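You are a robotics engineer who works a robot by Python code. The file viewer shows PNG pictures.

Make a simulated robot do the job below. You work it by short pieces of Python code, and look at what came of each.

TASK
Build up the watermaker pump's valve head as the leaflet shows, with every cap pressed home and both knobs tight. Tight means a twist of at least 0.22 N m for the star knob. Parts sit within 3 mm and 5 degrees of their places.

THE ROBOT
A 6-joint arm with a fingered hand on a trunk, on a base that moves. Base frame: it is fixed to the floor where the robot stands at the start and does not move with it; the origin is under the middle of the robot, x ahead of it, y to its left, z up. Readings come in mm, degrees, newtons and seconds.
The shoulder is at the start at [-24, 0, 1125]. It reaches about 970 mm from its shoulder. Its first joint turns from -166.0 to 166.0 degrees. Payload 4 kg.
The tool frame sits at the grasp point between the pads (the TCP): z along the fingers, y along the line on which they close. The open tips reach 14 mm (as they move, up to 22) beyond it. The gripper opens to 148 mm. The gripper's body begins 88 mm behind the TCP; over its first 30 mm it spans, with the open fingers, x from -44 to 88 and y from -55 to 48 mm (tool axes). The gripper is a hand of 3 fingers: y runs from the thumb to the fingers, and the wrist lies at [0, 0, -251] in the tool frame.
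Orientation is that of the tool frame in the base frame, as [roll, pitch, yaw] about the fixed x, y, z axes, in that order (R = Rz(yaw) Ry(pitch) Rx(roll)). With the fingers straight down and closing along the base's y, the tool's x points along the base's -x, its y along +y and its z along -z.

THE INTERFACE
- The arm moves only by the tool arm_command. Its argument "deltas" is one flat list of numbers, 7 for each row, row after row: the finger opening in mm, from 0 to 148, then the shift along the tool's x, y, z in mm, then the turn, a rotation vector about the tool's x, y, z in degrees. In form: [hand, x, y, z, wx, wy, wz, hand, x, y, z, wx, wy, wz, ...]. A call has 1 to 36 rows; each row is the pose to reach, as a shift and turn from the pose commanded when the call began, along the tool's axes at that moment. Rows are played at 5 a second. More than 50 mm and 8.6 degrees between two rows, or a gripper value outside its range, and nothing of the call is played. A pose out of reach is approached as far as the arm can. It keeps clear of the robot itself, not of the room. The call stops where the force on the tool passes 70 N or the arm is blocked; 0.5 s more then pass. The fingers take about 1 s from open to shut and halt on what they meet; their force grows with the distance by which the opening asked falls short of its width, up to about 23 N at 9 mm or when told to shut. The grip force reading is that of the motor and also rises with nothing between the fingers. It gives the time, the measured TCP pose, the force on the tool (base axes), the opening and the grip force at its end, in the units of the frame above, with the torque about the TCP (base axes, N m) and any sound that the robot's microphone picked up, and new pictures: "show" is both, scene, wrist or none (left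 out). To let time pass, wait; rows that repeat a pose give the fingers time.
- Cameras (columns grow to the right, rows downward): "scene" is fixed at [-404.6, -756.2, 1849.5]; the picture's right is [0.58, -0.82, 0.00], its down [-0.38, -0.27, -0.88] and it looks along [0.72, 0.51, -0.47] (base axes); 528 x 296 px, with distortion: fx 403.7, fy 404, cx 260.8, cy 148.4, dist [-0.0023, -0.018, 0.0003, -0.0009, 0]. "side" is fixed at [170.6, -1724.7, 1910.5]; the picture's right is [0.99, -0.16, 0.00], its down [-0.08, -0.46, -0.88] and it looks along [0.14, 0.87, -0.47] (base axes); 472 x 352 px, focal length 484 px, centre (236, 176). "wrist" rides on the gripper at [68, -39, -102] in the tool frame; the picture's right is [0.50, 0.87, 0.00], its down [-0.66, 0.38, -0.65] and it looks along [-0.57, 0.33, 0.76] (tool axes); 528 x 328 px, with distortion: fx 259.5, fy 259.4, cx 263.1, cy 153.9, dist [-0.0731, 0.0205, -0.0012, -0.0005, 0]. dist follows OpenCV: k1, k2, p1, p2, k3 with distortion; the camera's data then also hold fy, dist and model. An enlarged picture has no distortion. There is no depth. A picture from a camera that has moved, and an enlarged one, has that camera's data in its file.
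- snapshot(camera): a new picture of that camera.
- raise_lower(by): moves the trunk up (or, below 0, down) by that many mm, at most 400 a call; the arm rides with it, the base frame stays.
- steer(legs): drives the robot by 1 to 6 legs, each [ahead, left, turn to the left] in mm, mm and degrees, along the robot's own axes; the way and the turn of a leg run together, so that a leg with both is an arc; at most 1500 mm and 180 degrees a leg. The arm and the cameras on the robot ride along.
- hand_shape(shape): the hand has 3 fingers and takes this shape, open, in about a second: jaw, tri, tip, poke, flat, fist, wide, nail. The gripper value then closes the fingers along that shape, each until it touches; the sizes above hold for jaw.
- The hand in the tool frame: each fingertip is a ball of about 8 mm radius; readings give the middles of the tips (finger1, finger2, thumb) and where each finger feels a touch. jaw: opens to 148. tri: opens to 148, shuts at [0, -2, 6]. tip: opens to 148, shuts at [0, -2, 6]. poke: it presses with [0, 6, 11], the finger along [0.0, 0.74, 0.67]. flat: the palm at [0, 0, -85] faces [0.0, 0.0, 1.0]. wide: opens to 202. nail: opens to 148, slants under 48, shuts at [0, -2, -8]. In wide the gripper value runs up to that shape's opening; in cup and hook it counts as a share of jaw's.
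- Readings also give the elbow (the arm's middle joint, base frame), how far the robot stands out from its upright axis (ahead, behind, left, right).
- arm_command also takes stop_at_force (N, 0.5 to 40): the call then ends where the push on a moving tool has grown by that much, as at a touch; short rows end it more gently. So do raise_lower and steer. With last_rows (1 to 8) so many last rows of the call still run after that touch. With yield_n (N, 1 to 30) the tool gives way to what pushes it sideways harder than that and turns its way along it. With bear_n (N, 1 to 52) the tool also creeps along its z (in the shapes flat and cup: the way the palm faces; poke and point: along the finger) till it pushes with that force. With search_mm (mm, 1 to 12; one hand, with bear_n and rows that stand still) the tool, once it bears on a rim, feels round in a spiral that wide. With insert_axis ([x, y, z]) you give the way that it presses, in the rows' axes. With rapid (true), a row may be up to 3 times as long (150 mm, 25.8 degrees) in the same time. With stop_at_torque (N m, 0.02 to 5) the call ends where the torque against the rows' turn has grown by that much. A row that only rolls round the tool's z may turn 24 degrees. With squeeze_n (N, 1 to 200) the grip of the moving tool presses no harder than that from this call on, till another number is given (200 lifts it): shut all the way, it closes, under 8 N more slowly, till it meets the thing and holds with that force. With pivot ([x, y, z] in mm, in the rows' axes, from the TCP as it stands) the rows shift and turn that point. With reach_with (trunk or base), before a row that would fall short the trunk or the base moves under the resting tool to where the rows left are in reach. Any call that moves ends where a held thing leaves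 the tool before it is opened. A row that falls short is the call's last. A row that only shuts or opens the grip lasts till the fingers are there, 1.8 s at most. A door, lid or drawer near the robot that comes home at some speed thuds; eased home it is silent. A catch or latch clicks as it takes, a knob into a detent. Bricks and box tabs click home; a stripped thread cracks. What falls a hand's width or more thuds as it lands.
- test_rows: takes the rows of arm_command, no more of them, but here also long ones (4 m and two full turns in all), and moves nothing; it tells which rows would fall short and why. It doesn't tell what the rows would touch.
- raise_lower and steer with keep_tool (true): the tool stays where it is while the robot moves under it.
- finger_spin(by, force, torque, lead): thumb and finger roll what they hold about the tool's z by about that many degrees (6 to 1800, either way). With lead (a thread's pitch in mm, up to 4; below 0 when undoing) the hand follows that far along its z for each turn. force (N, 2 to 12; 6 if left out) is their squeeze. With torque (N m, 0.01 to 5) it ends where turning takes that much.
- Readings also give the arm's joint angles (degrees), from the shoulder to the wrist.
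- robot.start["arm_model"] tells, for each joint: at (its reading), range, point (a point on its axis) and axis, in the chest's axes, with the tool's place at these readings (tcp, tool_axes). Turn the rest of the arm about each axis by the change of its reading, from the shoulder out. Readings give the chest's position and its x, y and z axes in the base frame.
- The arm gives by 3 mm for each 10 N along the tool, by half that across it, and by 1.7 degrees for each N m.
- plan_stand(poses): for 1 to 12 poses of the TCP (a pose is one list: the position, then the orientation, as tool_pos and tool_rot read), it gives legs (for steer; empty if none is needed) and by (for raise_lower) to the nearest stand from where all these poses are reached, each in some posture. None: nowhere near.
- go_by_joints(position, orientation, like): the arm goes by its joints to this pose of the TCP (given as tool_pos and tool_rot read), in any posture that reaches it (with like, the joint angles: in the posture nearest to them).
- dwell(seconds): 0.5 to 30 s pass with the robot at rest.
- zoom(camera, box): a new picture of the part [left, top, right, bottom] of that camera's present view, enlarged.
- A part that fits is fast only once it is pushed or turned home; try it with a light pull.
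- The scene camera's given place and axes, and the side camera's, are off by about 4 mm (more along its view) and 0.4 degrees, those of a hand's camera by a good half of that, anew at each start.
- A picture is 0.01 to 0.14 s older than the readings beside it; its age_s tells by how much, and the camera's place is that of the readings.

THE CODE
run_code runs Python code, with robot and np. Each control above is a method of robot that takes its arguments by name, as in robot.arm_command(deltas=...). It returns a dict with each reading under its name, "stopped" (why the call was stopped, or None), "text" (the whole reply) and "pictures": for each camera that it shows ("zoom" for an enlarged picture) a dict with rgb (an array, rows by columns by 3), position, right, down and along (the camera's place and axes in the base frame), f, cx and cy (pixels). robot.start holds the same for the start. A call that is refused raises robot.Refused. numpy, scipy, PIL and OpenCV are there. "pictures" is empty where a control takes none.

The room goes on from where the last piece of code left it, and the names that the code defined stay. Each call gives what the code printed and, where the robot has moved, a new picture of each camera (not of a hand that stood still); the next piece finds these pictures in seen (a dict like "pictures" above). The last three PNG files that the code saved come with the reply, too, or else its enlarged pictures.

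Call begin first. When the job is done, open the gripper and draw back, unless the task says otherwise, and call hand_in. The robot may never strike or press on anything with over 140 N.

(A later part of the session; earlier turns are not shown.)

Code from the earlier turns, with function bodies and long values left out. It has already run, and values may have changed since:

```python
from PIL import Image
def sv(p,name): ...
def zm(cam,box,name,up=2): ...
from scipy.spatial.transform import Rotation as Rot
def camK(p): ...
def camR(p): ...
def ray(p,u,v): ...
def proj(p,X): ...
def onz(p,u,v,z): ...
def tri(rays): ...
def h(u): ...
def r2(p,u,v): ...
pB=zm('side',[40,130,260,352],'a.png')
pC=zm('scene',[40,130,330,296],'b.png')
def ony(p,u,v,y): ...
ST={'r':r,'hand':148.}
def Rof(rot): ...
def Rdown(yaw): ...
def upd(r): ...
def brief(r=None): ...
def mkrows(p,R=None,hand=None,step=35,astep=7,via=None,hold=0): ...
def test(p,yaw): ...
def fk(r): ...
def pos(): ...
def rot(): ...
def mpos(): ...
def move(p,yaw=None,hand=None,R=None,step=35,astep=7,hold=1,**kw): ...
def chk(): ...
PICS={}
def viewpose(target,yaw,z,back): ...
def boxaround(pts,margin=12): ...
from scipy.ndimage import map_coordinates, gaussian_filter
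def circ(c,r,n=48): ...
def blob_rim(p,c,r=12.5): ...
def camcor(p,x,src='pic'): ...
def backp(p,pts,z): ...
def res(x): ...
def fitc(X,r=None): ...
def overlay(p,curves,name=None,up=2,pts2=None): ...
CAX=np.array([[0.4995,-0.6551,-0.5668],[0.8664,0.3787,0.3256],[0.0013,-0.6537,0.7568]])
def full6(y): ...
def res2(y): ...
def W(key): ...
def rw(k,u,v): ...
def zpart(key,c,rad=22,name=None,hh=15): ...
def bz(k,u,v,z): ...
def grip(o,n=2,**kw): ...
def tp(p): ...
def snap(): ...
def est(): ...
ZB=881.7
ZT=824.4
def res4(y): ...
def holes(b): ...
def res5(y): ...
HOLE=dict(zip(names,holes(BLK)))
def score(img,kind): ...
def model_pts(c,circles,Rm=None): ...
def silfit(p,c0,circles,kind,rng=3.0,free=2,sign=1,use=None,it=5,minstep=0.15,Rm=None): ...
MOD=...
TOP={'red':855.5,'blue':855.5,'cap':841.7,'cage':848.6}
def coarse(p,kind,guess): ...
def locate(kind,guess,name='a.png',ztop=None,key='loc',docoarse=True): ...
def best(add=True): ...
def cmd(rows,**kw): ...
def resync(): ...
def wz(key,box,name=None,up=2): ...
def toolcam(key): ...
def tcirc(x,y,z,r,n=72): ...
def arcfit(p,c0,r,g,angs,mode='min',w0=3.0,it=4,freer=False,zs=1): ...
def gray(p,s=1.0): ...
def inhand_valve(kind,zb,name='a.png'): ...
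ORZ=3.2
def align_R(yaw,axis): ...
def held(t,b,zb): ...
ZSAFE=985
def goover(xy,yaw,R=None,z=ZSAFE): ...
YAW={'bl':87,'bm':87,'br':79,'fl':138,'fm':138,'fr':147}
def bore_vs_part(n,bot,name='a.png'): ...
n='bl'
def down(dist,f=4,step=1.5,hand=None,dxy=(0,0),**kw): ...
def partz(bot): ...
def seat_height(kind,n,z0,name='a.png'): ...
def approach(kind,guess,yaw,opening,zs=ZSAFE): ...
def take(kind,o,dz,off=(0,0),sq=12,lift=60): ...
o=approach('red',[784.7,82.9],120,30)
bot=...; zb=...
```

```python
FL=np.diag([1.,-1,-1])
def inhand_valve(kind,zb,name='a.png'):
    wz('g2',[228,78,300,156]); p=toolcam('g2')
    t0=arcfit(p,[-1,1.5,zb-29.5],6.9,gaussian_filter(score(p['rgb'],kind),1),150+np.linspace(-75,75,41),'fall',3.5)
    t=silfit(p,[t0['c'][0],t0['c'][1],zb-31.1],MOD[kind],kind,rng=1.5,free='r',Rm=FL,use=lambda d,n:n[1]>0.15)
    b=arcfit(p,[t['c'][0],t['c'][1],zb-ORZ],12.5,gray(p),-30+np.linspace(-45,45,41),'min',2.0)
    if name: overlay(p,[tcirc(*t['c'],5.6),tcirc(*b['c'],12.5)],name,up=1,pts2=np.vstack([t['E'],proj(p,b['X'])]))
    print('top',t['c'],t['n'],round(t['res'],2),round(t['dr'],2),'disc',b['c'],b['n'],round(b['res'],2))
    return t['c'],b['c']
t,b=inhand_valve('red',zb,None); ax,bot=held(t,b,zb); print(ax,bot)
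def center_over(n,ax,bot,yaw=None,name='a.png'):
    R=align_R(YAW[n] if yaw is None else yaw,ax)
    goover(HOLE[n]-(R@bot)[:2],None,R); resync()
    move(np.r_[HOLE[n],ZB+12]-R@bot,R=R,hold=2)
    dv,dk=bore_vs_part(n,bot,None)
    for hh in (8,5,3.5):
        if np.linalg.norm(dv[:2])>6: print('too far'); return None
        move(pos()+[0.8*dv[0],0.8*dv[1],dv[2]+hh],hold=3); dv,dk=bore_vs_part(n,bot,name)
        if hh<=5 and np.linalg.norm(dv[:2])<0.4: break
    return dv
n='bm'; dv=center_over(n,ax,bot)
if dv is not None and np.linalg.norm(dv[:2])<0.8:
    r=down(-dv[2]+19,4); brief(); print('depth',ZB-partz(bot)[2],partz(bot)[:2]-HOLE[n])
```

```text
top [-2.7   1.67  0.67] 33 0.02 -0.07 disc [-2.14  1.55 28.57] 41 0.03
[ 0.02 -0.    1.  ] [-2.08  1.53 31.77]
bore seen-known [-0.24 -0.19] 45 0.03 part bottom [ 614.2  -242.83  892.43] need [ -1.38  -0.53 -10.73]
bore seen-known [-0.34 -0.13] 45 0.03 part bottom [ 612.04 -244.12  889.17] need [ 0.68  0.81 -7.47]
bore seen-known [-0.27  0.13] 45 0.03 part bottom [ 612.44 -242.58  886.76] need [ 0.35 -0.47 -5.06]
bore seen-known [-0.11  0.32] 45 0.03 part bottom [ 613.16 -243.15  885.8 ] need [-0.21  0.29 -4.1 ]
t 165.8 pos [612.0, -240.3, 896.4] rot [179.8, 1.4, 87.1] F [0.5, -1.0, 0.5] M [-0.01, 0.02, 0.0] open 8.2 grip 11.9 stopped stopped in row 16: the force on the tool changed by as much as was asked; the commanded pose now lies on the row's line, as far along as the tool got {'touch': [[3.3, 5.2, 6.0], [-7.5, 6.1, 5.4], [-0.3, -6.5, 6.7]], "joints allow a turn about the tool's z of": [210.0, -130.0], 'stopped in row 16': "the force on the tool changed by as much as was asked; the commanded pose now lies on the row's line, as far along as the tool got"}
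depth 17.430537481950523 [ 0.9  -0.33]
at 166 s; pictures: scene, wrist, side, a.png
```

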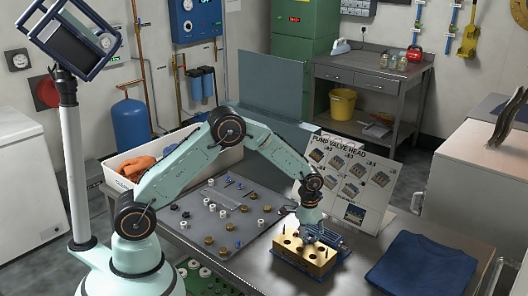

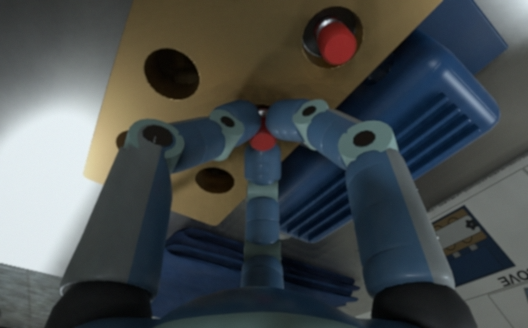

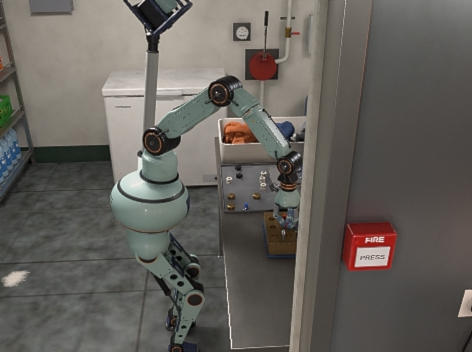

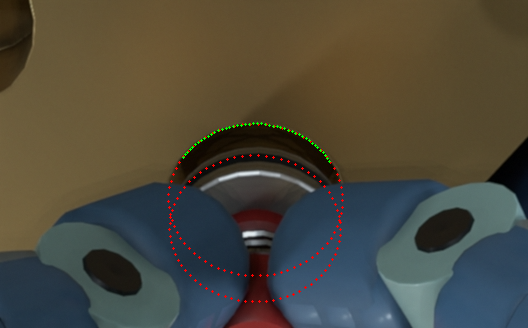

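```python
def release(o,up=32):
    r=grip(o,n=3); move(pos()+[0,0,12],step=6,hold=0); move(pos()+[0,0,up-12],hold=2)
release(26); seat_height('red',n,ZB+13,'c.png')
print(bz('t4a',240,529,855.5-2.2))
o=approach('red',[761,-30],120,30)
if o is not None:
    zb=take('red',o,1.8,(-0.4,1.2))
    if zb: t,b=inhand_valve('red',zb,'b.png'); ax,bot=held(t,b,zb); print(ax,bot)
```

```text
bm red top over block 12.6 side off [-0.82 -0.39] n 44 res 0.03
[762.49 -31.46 853.3 ]
red at [762.41 -31.17 855.5 ] rel tool [  1.34  -1.64 -55.67] n 55 res 0.02 dr -0.09
red at [762.57 -31.14 855.5 ] rel tool [  0.11   0.32 -28.2 ] n 55 res 0.02 dr -0.10
t 178.8 pos [762.5, -30.9, 857.1] rot [179.8, 0.0, 120.0] F [0.3, 0.4, -1.3] M [0.0, -0.03, 0.01] open 11.1 grip 11.6 stopped None {'mean force': [0.03, 0.01, -0.04], 'touch': [[6.5, 2.9, 3.7], [-5.9, 4.0, 5.4], [-0.3, -6.3, 5.2]], "joints allow a turn about the tool's z of": [210.0, -120.0]}
zg 857.1641592547259
top [-0.42  1.55  1.66] 33 0.02 -0.1 disc [-0.42  0.95 29.56] 41 0.04
[-0.   -0.02  1.  ] [-0.42  0.88 32.76]
at 181 s; pictures: scene, wrist, side, c.png, a.png, b.png
```

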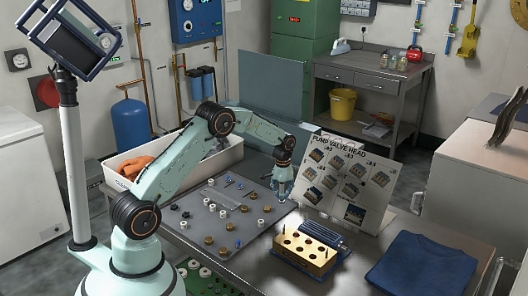

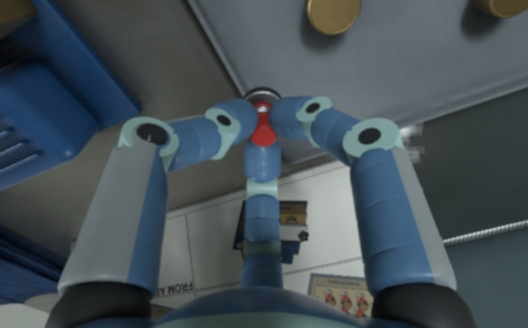

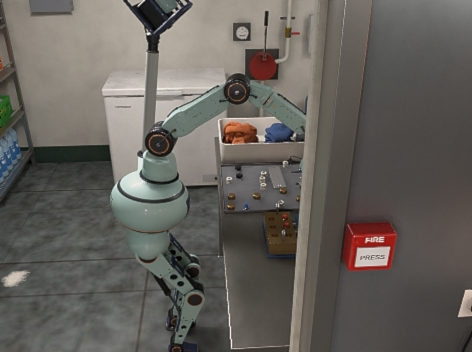

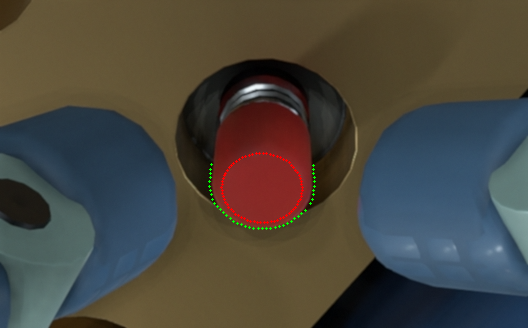

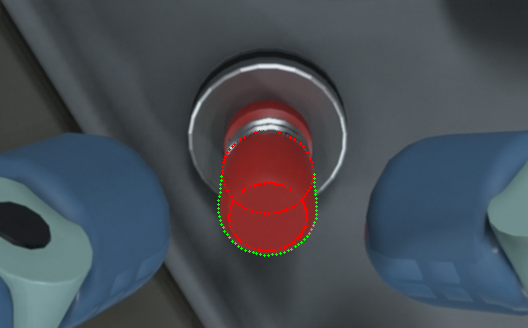

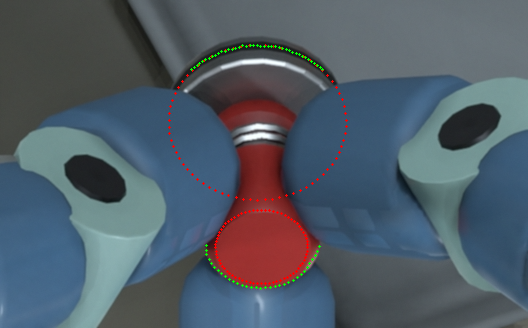

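```python
def put(kind,n,ax,bot,op,mind=15,yaw=None):
    dv=center_over(n,ax,bot,yaw)
    if dv is None or np.linalg.norm(dv[:2])>0.9: print('not centred'); return False
    r=down(-dv[2]+19,4); dep=ZB-partz(bot)[2]; print('depth %.1f'%dep,partz(bot)[:2]-HOLE[n],r['ft_force'],r['stopped'])
    if dep<mind: return False
    release(op); return True
n='br'
if put('red',n,ax,bot,26): seat_height('red',n,ZB+13,'c.png')
```

```text
bore seen-known [0.23 0.24] 45 0.03 part bottom [ 605.28 -300.07  892.65] need [  1.02   1.57 -10.95]
bore seen-known [ 0.08 -0.37] 45 0.03 part bottom [ 606.31 -298.72  890.06] need [-0.16 -0.39 -8.36]
bore seen-known [ 0.09 -0.45] 45 0.03 part bottom [ 606.92 -299.69  886.83] need [-0.76  0.5  -5.13]
bore seen-known [-0.33 -0.61] 45 0.03 part bottom [ 606.03 -299.18  885.5 ] need [-0.29 -0.17 -3.8 ]
depth 17.2 [ 0.25 -0.4 ] [0.3, -0.1, 0.6] stopped in row 16: the force on the tool changed by as much as was asked; the commanded pose now lies on the row's line, as far along as the tool got
br red top over block 13.2 side off [-0.18 -0.07] n 44 res 0.05
at 195 s; pictures: scene, wrist, side, a.png, c.png
```

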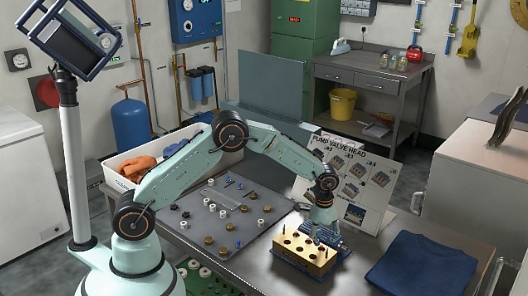

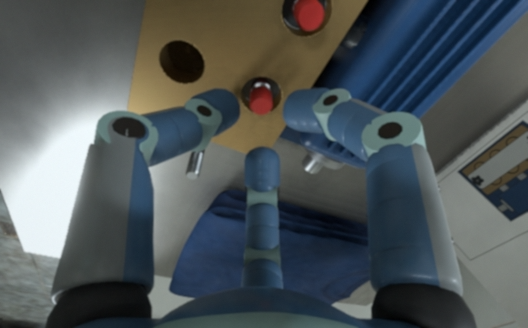

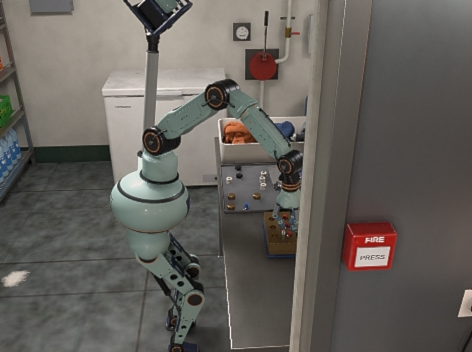

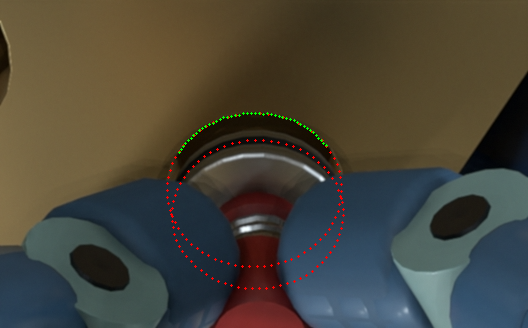

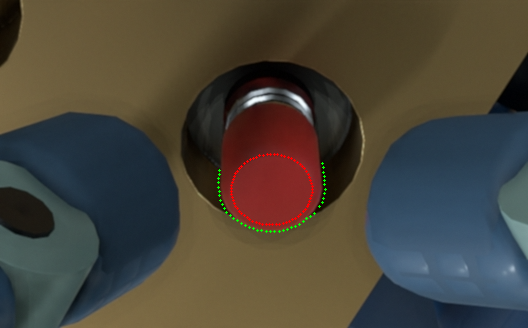

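```python
print(bz('t3a',890,499,855.5),bz('t3a',679,464,855.5),bz('t1a',400,5,855.5))
o=approach('blue',[498,-11],120,30)
print(PICS['loc']['rgb'][200:220:5,260:280:5])
```

```text
[833.1  311.74 855.5 ] [816.43 229.65 855.5 ] [499.95  -8.98 855.5 ]
blue at [499.66 -11.21 855.5 ] rel tool [  0.67  -0.94 -55.56] n 54 res 0.05 dr -0.12
blue at [500.04 -11.02 855.5 ] rel tool [  1.25  -0.95 -28.75] n 55 res 0.04 dr -0.13
[[[ 34  79 165]
  [ 33  79 164]
  [ 32  78 163]
  [ 32  78 163]]

 [[ 34  80 165]
  [ 33  79 164]
  [ 34  78 164]
  [ 34  80 166]]

 [[ 32  77 163]
  [ 33  79 166]
  [ 33  78 165]
  [ 32  78 164]]

 [[ 33  80 165]
  [ 33  79 166]
  [ 32  78 164]
  [ 32  79 165]]]
at 201 s; pictures: scene, wrist, side, a.png
```

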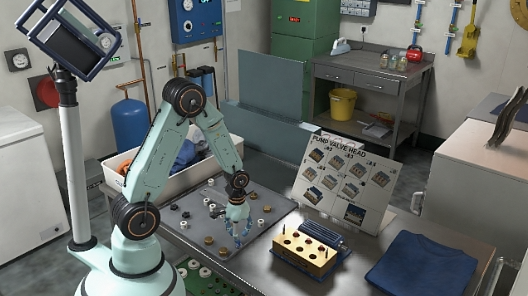

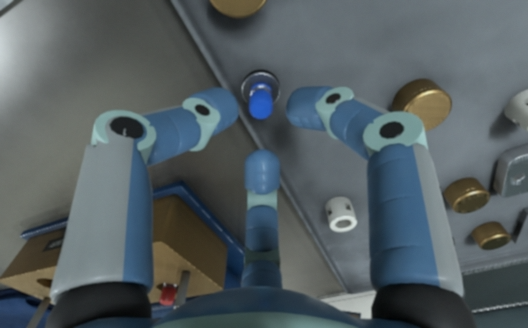

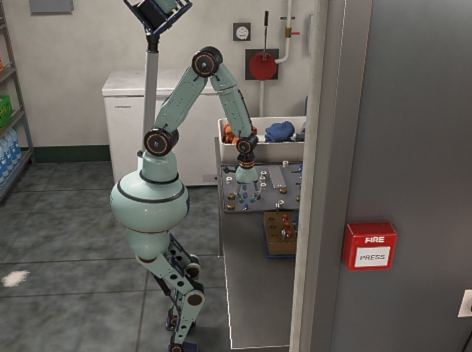

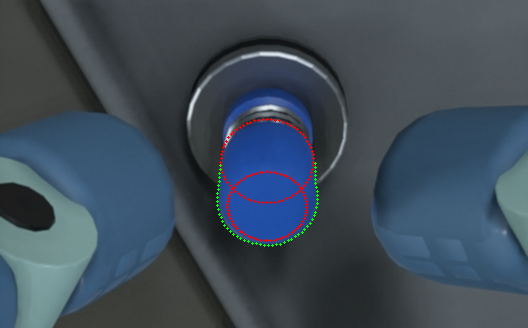

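```python
def do_valve(kind,o,n):
    global zb,ax,bot
    zb=take(kind,o,1.8,(-0.4,1.2))
    if not zb: return False
    t,b=inhand_valve(kind,zb,'b.png'); ax,bot=held(t,b,zb); print(ax,bot)
    if ax[2]<np.cos(np.radians(5)) or np.linalg.norm(bot[:2])>5: print('odd hold'); return False
    if put(kind,n,ax,bot,26): seat_height(kind,n,ZB+13,'c.png'); return True
print(do_valve('blue',o,'fl'))
```

```text
t 204.1 pos [499.4, -12.5, 857.6] rot [179.8, -0.4, 120.3] F [-0.1, -0.2, -0.1] M [-0.01, -0.01, -0.05] open 7.1 grip 8.1 stopped None {'mean force': [0.12, 0.07, 0.02], 'touch': [[6.0, 4.3, 5.5], [-6.3, 4.5, 5.8], [0.0, -6.0, 6.2]], "joints allow a turn about the tool's z of": [230.0, -110.0]}
zg 856.9064234905019
top [-0.31  1.79  1.41] 33 0.03 -0.17 disc [-0.71  1.83 29.31] 41 0.03
[-0.01  0.    1.  ] [-0.75  1.84 32.51]
bore seen-known [-0.7   0.26] 45 0.03 part bottom [ 569.7  -181.94  892.92] need [ -1.97   1.07 -11.22]
bore seen-known [-0.51  0.02] 45 0.03 part bottom [ 568.07 -180.63  890.44] need [-0.14 -0.49 -8.74]
bore seen-known [-0.8  -0.31] 45 0.04 part bottom [ 567.75 -180.95  886.43] need [-0.11 -0.48 -4.73]
bore seen-known [-0.36  0.25] 45 0.04 part bottom [ 567.86 -180.74  885.57] need [ 0.23 -0.14 -3.87]
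depth 17.8 [-0.34  0.74] [-0.1, -0.5, 0.7] stopped in row 16: the force on the tool changed by as much as was asked; the commanded pose now lies on the row's line, as far along as the tool got
fl blue top over block 11.6 side off [-0.06 -0.27] n 45 res 0.04
True
at 219 s; pictures: scene, wrist, side, b.png, a.png, c.png
```

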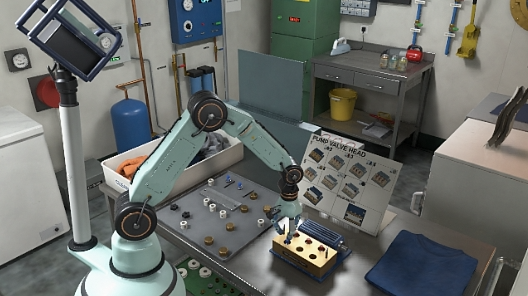

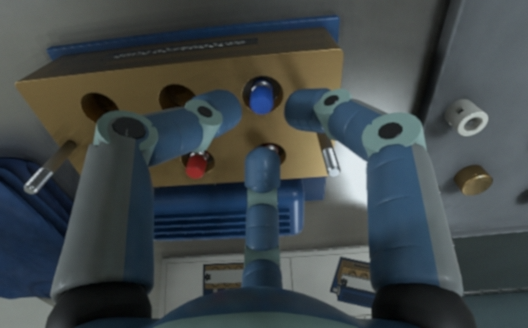

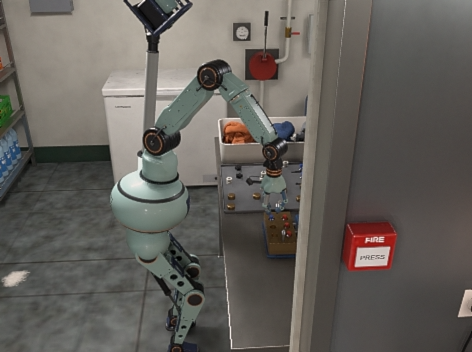

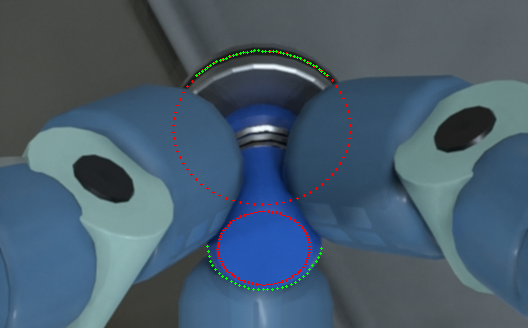

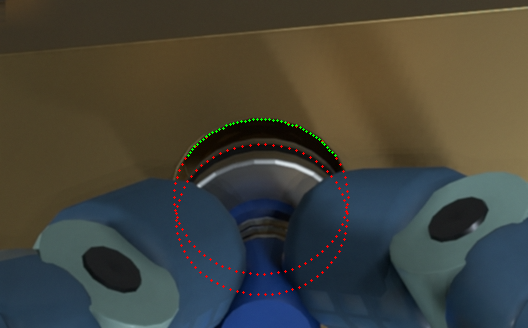

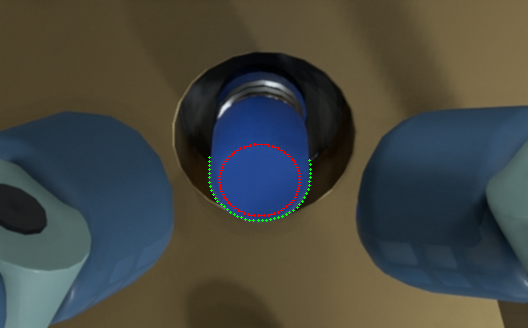

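```python
print(tri([ray(pC,h(385),h(205)),ray(pB,h(700),h(42))]))
goover([700,180],200,z=1010); wz('k1',None,'a.png')
move([740,230,1000],225); wz('k2',None,'b.png'); chk()
```

```text
(array([450.55, 421.89, 946.01]), [1.08, 1.08])
cmd [ 740.  230. 1000.] meas-cmd [-1.7 -1.3  2.7] fk-cmd [-3.01 -1.52  2.16] rot m [0.  0.  0.3] rot fk [-0.01  0.01  0.34] F [-0.2, 0.4, 0.3]
at 226 s; pictures: scene, wrist, side, a.png, b.png
```

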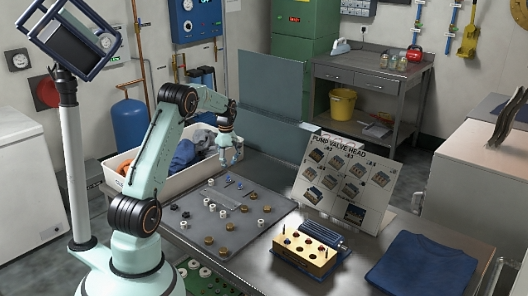

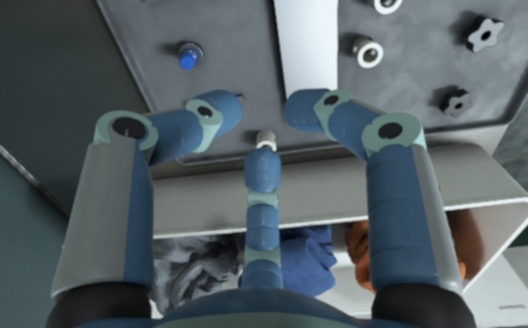

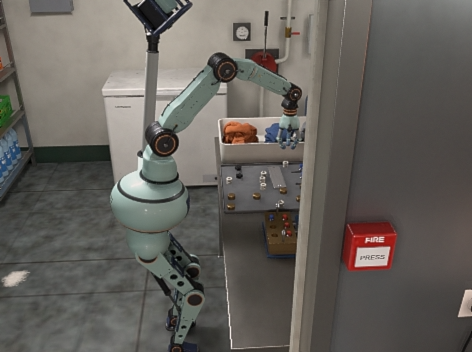

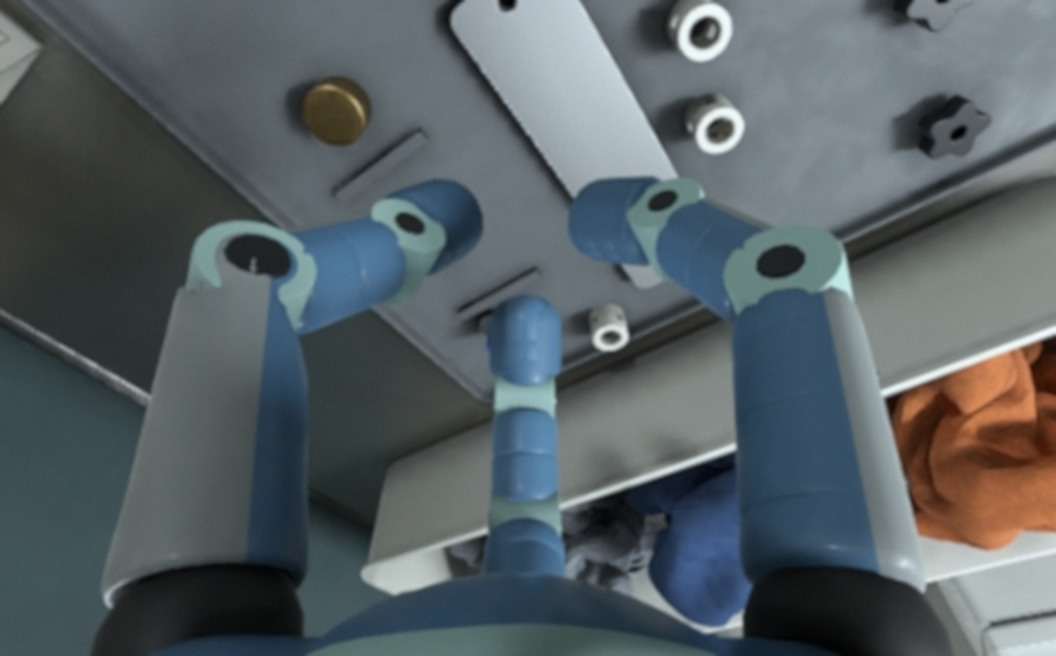

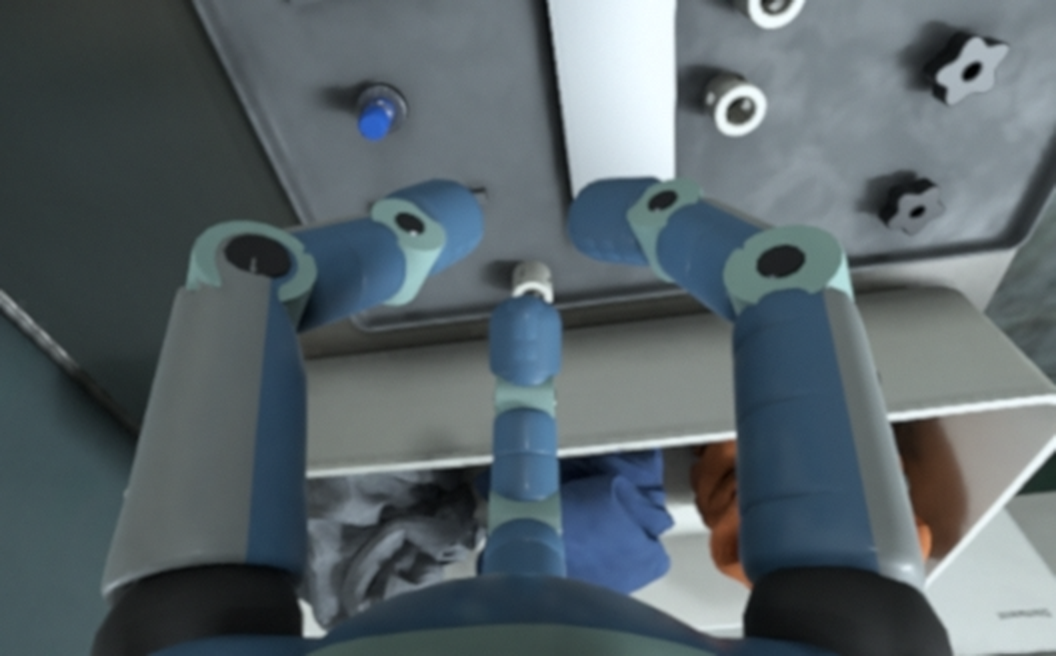

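```python
for z in (930,940,950):
    print(z,[bz('k2',u,v,z)[:2] for u,v in [(310,470),(600,445),(1030,397)]],[bz('k1',u,v,z)[:2] for u,v in [(570,503),(730,448),(1050,330)]])
print('foot',[bz('k2',u,v,822)[:2] for u,v in [(305,358),(600,328),(950,287)]])
print('cage6',bz('k1',611,336,848.6),bz('t2a',921,634,848.6)); print('cage5',bz('k2',740,110,848.6),'cage4',bz('k1',703,32,848.6),bz('t2a',637,338,848.6))
print('knob2',tri([rw('k1',959,132),rw('k2',918,212)]),'knob1',bz('k2',972,71,842))
print('capF',bz('k1',333,116,841.7),bz('t3a',414,389,841.7))
```

```text
930 [array([922.61, 397.2 ]), array([740.61, 415.31]), array([495.16, 439.41])] [array([845.19, 408.88]), array([725.96, 420.14]), array([546.71, 436.08])]
940 [array([910.96, 383.37]), array([739.25, 400.46]), array([507.68, 423.2 ])] [array([834.44, 393.22]), array([721.65, 403.87]), array([552.07, 418.95])]
950 [array([899.32, 369.55]), array([737.89, 385.62]), array([520.19, 406.99])] [array([823.7 , 377.57]), array([717.34, 387.61]), array([557.43, 401.83])]
foot [array([964.47, 397.17]), array([730.56, 424.56]), array([473.39, 451.32])]
cage6 [765.12 359.59 848.6 ] [765.92 361.8  848.6 ]
cage5 [635.73 269.03 848.6 ] cage4 [618.57 219.7  848.6 ] [618.15 220.52 848.6 ]
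knob2 (array([526.44, 361.21, 841.37]), [0.26, 0.26]) knob1 [517.15 279.4  842.  ]
capF [790.07 132.63 841.7 ] [792.92 133.46 841.7 ]
at 226 s; pictures: none, as the robot has not moved
```

```python
print(test([816,230,985],174))
o=approach('blue',[816.4,229.7],174,30)
if o is not None: print(do_valve('blue',o,'fm'))
```

```text
every row is in reach
fingertips at the last pose, as now bent (base frame): [[796.0, 243.0, 981.0], [833.0, 239.0, 981.0], [811.0, 209.0, 981.0]]
blue at [815.94 228.74 855.5 ] rel tool [ -0.74  -0.56 -54.95] n 54 res 0.02 dr -0.12
blue at [816.2  229.06 855.5 ] rel tool [  1.51   0.85 -28.09] n 56 res 0.03 dr 0.02
t 234.6 pos [815.1, 229.0, 857.4] rot [-179.7, 0.0, 174.2] F [-0.1, -0.3, -0.1] M [0.01, 0.03, 0.03] open 10.6 grip 12.2 stopped None {'mean force': [-0.14, -0.24, 0.26], 'touch': [[6.2, 4.1, 4.7], [-5.5, 3.5, 5.0], [-1.1, -6.2, 4.5]], "joints allow a turn about the tool's z of": [240.0, -100.0]}
zg 857.6976996955888
top [-1.37  2.57  2.2 ] 22 0.04 0.6 disc [-0.2   1.76 30.1 ] 41 0.04
[ 0.04 -0.03  1.  ] [-0.06  1.67 33.3 ]
bore seen-known [-0.24 -0.13] 45 0.03 part bottom [ 562.91 -236.82  892.74] need [ -1.69  -0.01 -11.04]
bore seen-known [-0.68  0.42] 45 0.03 part bottom [ 561.96 -235.56  890.1 ] need [-1.18 -0.72 -8.4 ]
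bore seen-known [-0.32 -0.01] 45 0.03 part bottom [ 561.17 -236.65  886.91] need [-0.03 -0.06 -5.21]
depth 17.7 [-0.08 -0.34] [-0.4, -0.9, 1.5] None
fm blue top over block 11.9 side off [-0.08 -0.45] n 45 res 0.03
True
at 252 s; pictures: scene, wrist, side, b.png, a.png, c.png
```

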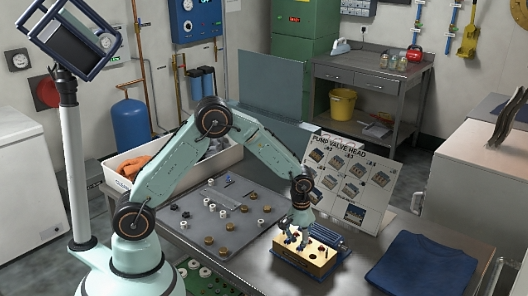

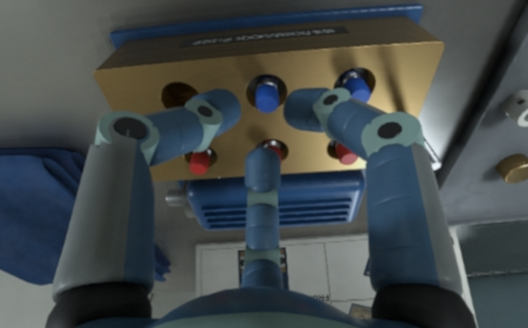

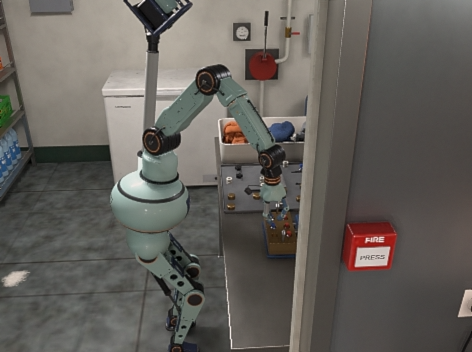

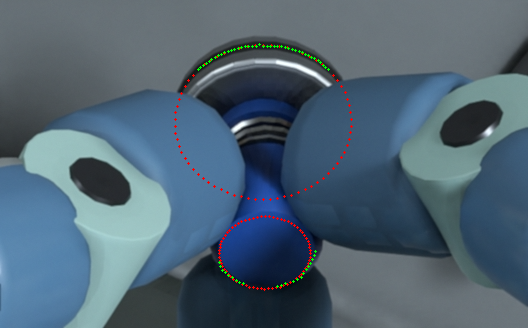

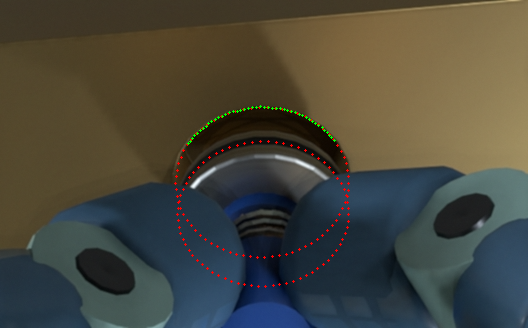

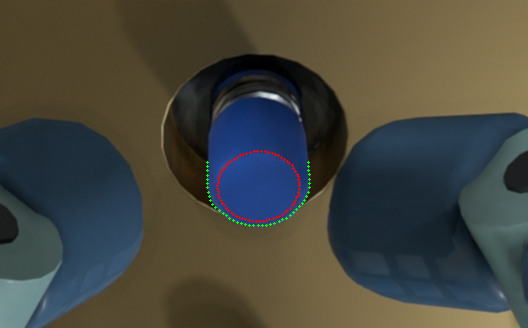

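```python
move([*pos()[:2],985],hold=0); grip(26,n=1)
print(test([832,310,985],174))
goover([760,230],174); resync(); move([832,310,975],174); resync(); brief()
r=down(65,4,step=5); brief()
zm('scene',[195,125,275,200],'b.png')
o=locate('blue',[833,311],'a.png')
```

```text
every row is in reach
fingertips at the last pose, as now bent (base frame): [[817.0, 321.0, 979.0], [853.0, 318.0, 979.0], [832.0, 288.0, 979.0]]
t 258.6 pos [831.0, 310.2, 975.0] rot [179.8, -0.3, 174.0] F [0.9, 0.4, -0.6] M [0.02, -0.03, 0.01] open 25.5 grip 0.0 stopped None {"joints allow a turn about the tool's z of": [230.0, -100.0]}
t 261.7 pos [831.1, 308.9, 909.8] rot [179.8, -0.3, 174.0] F [0.4, -0.4, 0.3] M [0.01, 0.02, -0.02] open 25.5 grip 0.0 stopped None {"joints allow a turn about the tool's z of": [230.0, -100.0]}
blue at [833.14 311.3  855.5 ] rel tool [  1.72   1.9  -54.5 ] n 55 res 0.03 dr -0.11
at 262 s; pictures: scene, wrist, side, b.png, a.png
```

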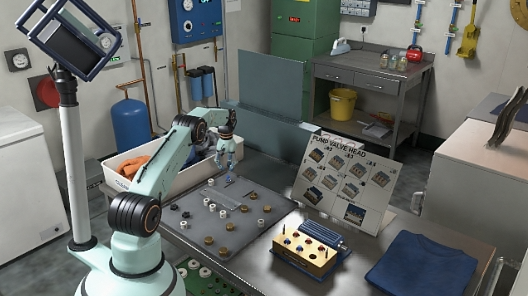

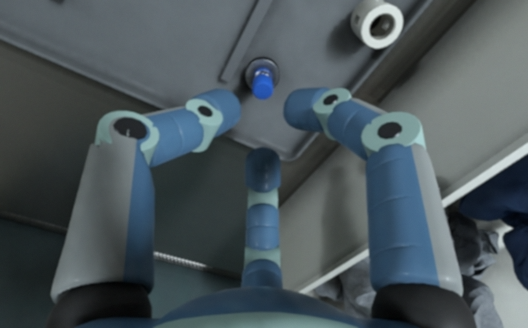

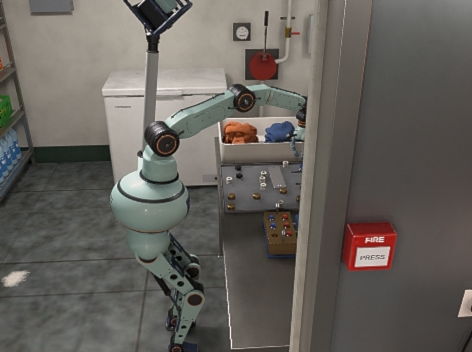

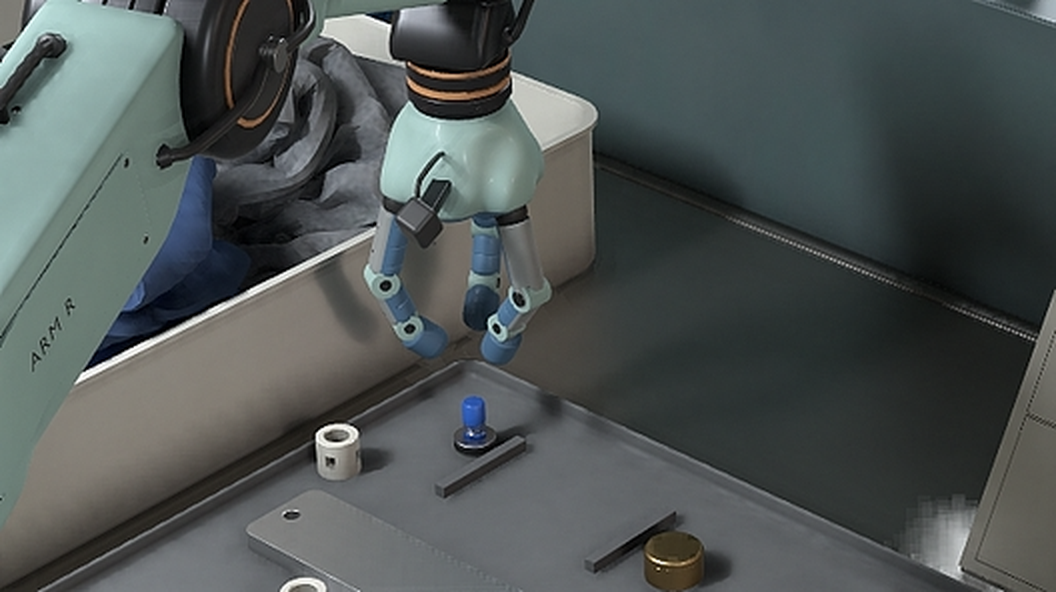

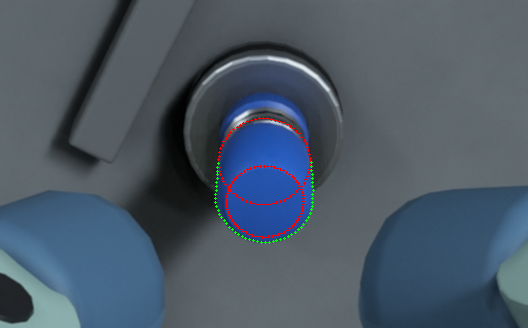

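```python
wz('k3',None,'c.png')
for z in (935,940,945,950,955):
    A=np.array([onz(W('k3'),u,v,z)[:2] for u,v in [(303,290),(365,253),(446,199),(526,141)]]); B=np.array([bz('k2',u,v,z)[:2] for u,v in [(310,470),(600,445),(1030,397)]])
    print(z,np.polyval(np.polyfit(A[:,0],A[:,1],1),[765,833]),np.polyval(np.polyfit(B[:,0],B[:,1],1),[765,833]))
print('cage6',onz(W('k3'),381,25,848.6))
c,d=o
r=down(-d[2]-20,4,step=4,dxy=d[:2]); brief()
o=locate('blue',c,'a.png')
```

```text
935 [404.78 399.45] [405.32 398.61]
940 [396.76 391.43] [397.83 391.12]
945 [388.75 383.42] [390.35 383.63]
950 [380.73 375.4 ] [382.86 376.15]
955 [372.71 367.38] [375.37 368.66]
cage6 [766.85 360.32 848.6 ]
t 263.9 pos [834.6, 312.7, 876.6] rot [179.8, -0.3, 174.0] F [1.0, -0.1, -0.2] M [0.0, 0.01, -0.01] open 25.5 grip 0.0 stopped None {"joints allow a turn about the tool's z of": [230.0, -100.0]}
blue at [833.8  311.36 855.5 ] rel tool [ -0.88  -1.33 -21.09] n 56 res 0.06 dr 0.06
at 264 s; pictures: scene, wrist, side, c.png, a.png
```

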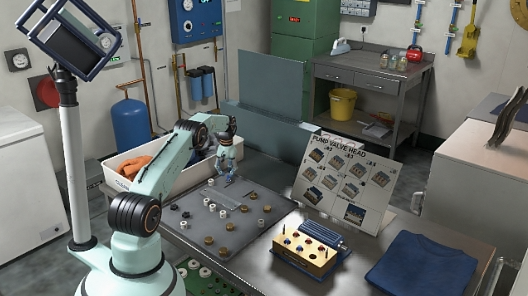

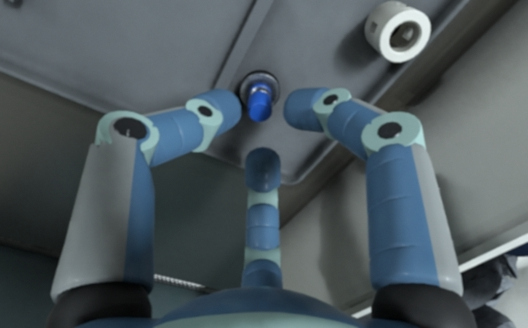

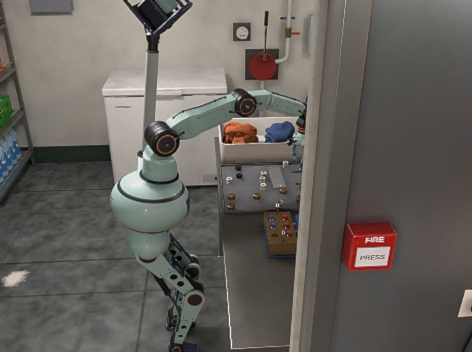

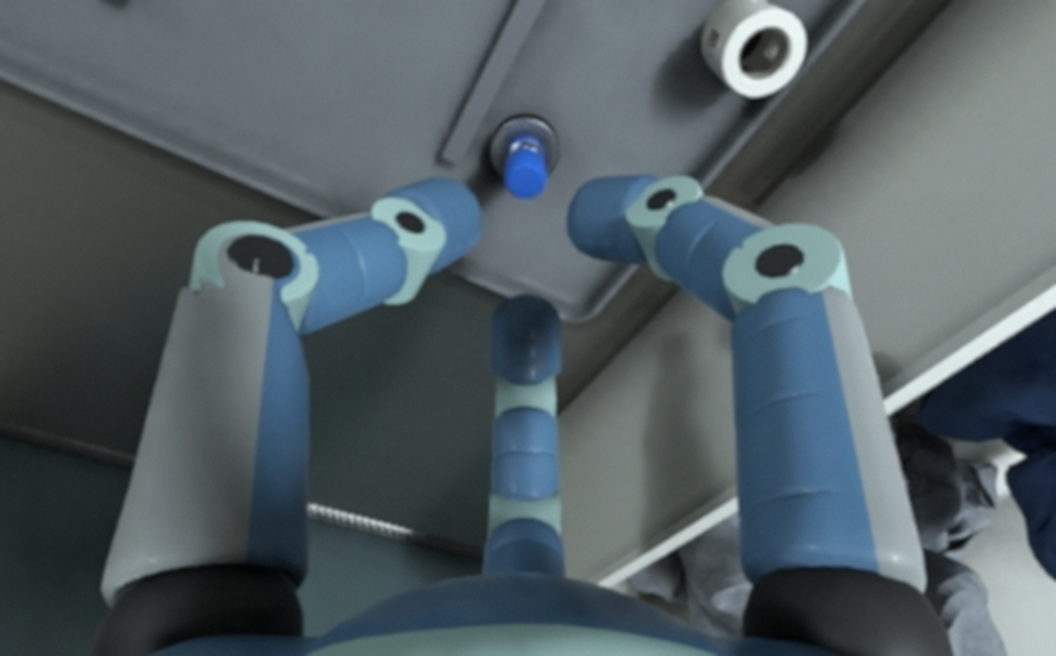

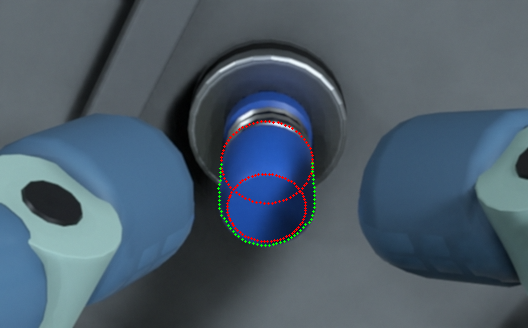

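```python
print(do_valve('blue',o,'fr'))
```

```text
t 267.1 pos [831.6, 310.1, 856.9] rot [179.8, -0.3, 174.0] F [0.3, -1.0, 0.5] M [-0.03, 0.01, 0.03] open 10.2 grip 8.3 stopped None {'mean force': [0.09, -0.15, 0.28], 'touch': [[6.4, 3.7, 5.6], [-7.0, 4.4, 5.9], [0.5, -5.9, 5.0]], "joints allow a turn about the tool's z of": [230.0, -100.0]}
zg 855.9074714862367
Traceback (most recent call last):
  File "code49", line 2, in <module>
    print(do_valve('blue',o,'fr'))
          ~~~~~~~~^^^^^^^^^^^^^^^
  File "code43", line 6, in do_valve
    t,b=inhand_valve(kind,zb,'b.png'); ax,bot=held(t,b,zb); print(ax,bot)
        ~~~~~~~~~~~~^^^^^^^^^^^^^^^^^
  File "code39", line 7, in inhand_valve
    b=arcfit(p,[t['c'][0],t['c'][1],zb-ORZ],12.5,gray(p),-30+np.linspace(-45,45,41),'min',2.0)
                ~^^^^^
TypeError: 'NoneType' object is not subscriptable
at 269 s; pictures: scene, wrist, side, 455_zoom.png
```

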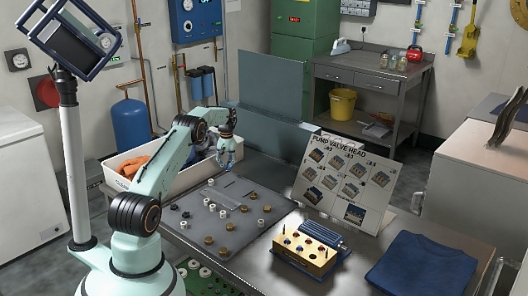

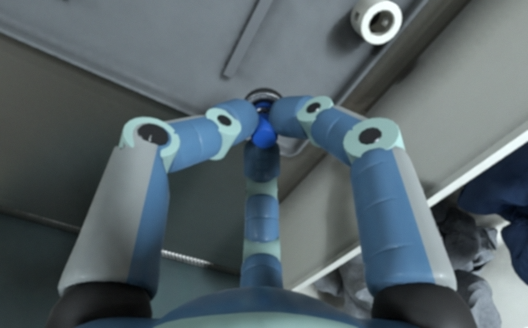

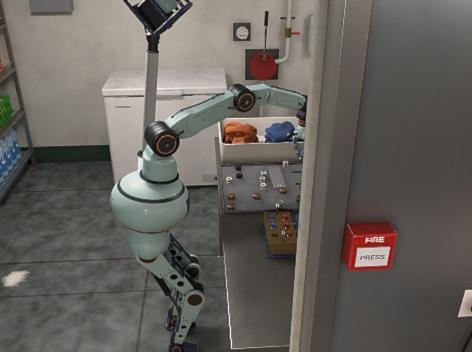

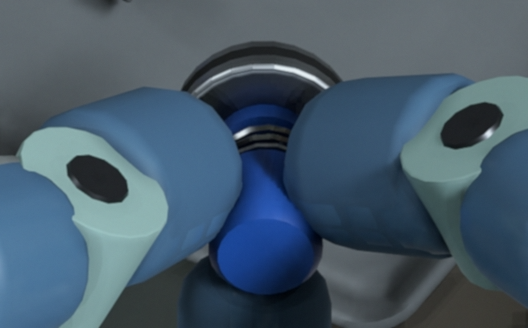

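```python
_score=score
def score(img,kind):
    if kind=='blue':
        f=np.asarray(img).astype(float); return np.clip((f[...,2]-f[...,1])/(f.sum(2)+30)-0.05,0,0.24)*4
    return _score(img,kind)
move([*pos()[:2],985],hold=0); goover([600,-100],147)
t,b=inhand_valve('blue',zb,'b.png'); ax,bot=held(t,b,zb); print(ax,bot)
if ax[2]>np.cos(np.radians(5)) and put('blue','fr',ax,bot,26): seat_height('blue','fr',ZB+13,'c.png')
```

```text
top [-0.9   2.53  0.41] 33 0.07 0.31 disc [-0.16  1.74 28.31] 41 0.04
[ 0.03 -0.03  1.  ] [-0.08  1.65 31.51]
bore seen-known [-0.24 -0.32] 45 0.03 part bottom [ 556.8  -291.17  894.53] need [ -2.55  -1.41 -12.83]
bore seen-known [-1.06  0.05] 45 0.03 part bottom [ 553.92 -293.49  889.39] need [-0.5   1.28 -7.69]
bore seen-known [-0.38  0.13] 45 0.03 part bottom [ 554.25 -292.24  886.82] need [-0.15  0.11 -5.12]
depth 18.1 [ 0.66 -0.57] [1.9, 1.3, 2.4] None
fr blue top over block 12.0 side off [-0.02 -0.77] n 44 res 0.03
at 286 s; pictures: scene, wrist, side, b.png, a.png, c.png
```

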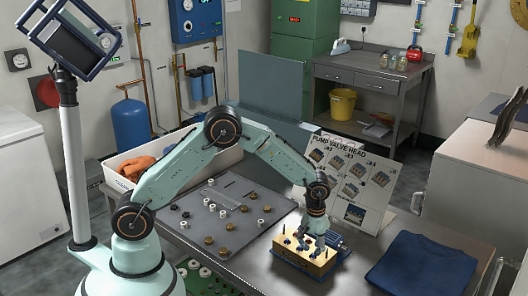

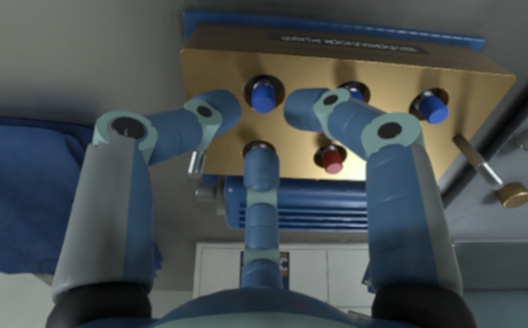

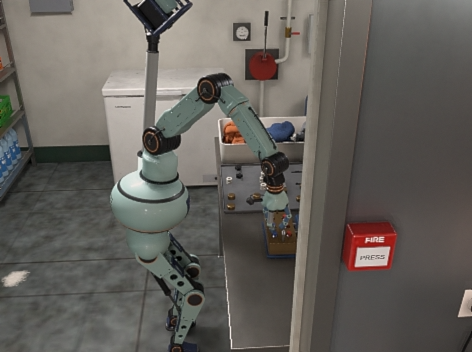

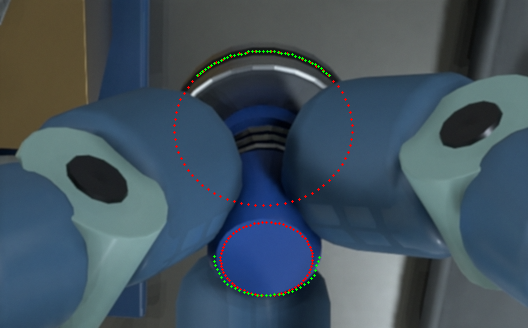

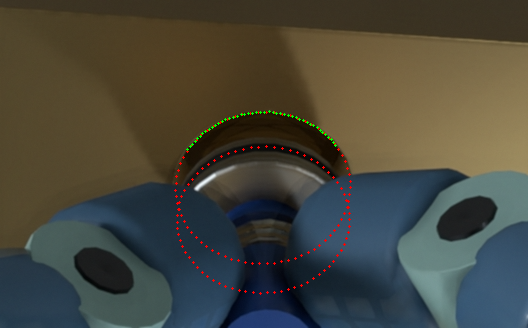

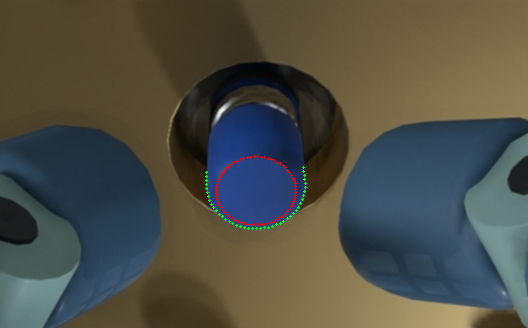

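```python
move([*pos()[:2],1000],hold=0)
Rt=Rdown(143)@Rot.from_rotvec(np.radians(25)*np.array([-0.5,-0.866,0])).as_matrix()
print(Rt@CAX[:,2])
move([660,-260,1040],R=Rt); wz('L',None,'a.png')
zm('side',[222,160,300,218],'b.png')
```

```text
[ 0.91 -0.11 -0.41]
at 289 s; pictures: scene, wrist, side, a.png, b.png
```

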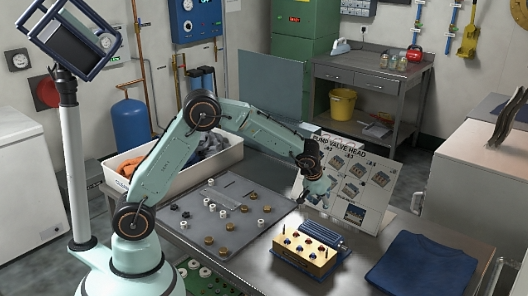

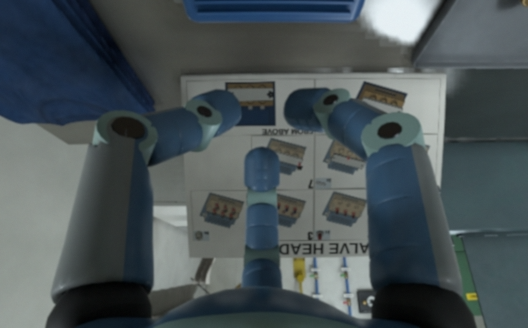

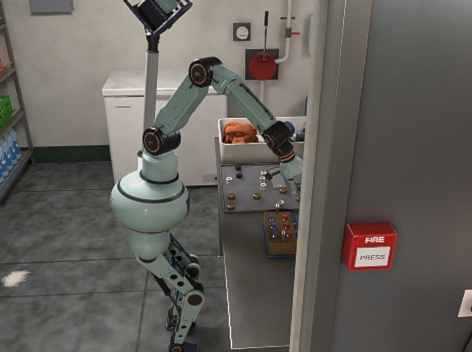

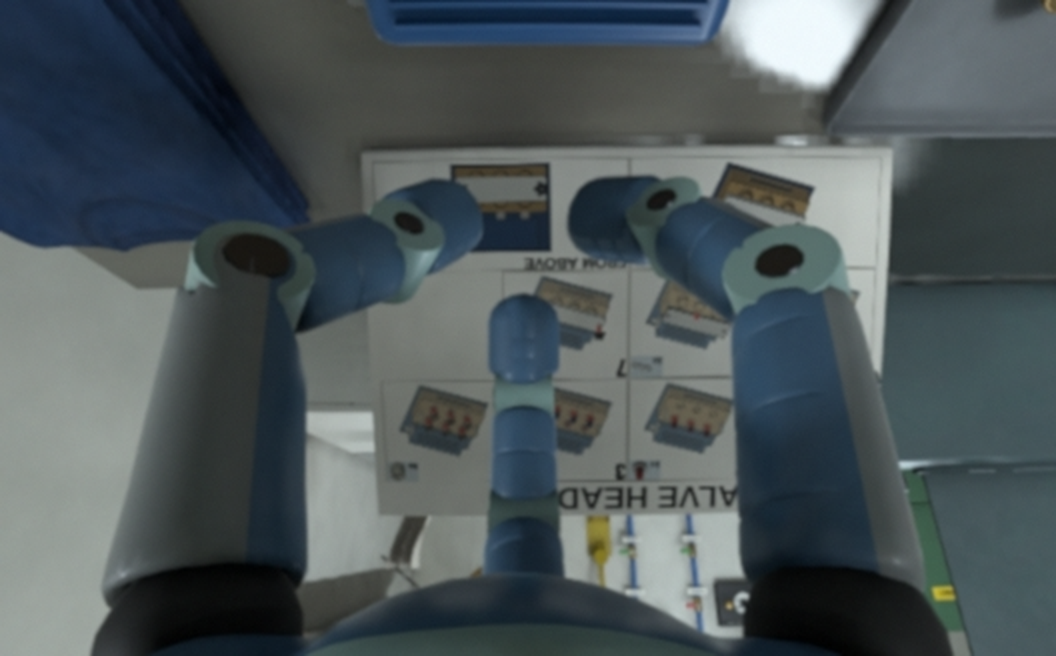

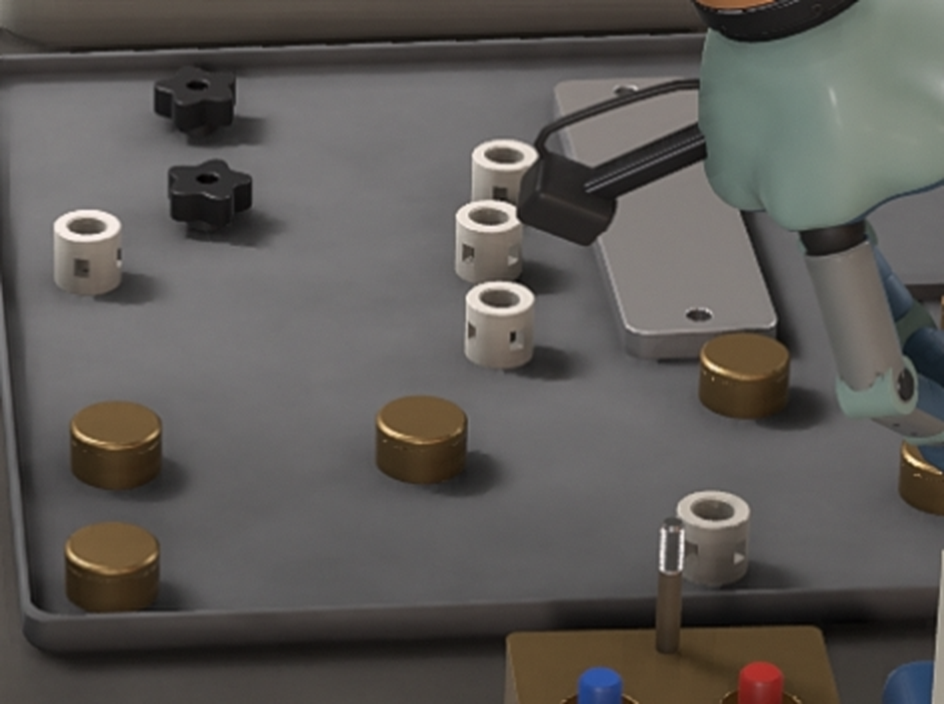

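```python
def rot180(name): Image.open(name).rotate(180).save(name)
wz('L',[180,188,256,244],'a.png'); rot180('a.png')
wz('L',[275,188,370,244],'b.png'); rot180('b.png')
move([600,-150,1030],120)
zm('scene',[356,160,400,195],'c.png')
```

```text
at 291 s; pictures: scene, wrist, side, a.png, b.png, c.png
```

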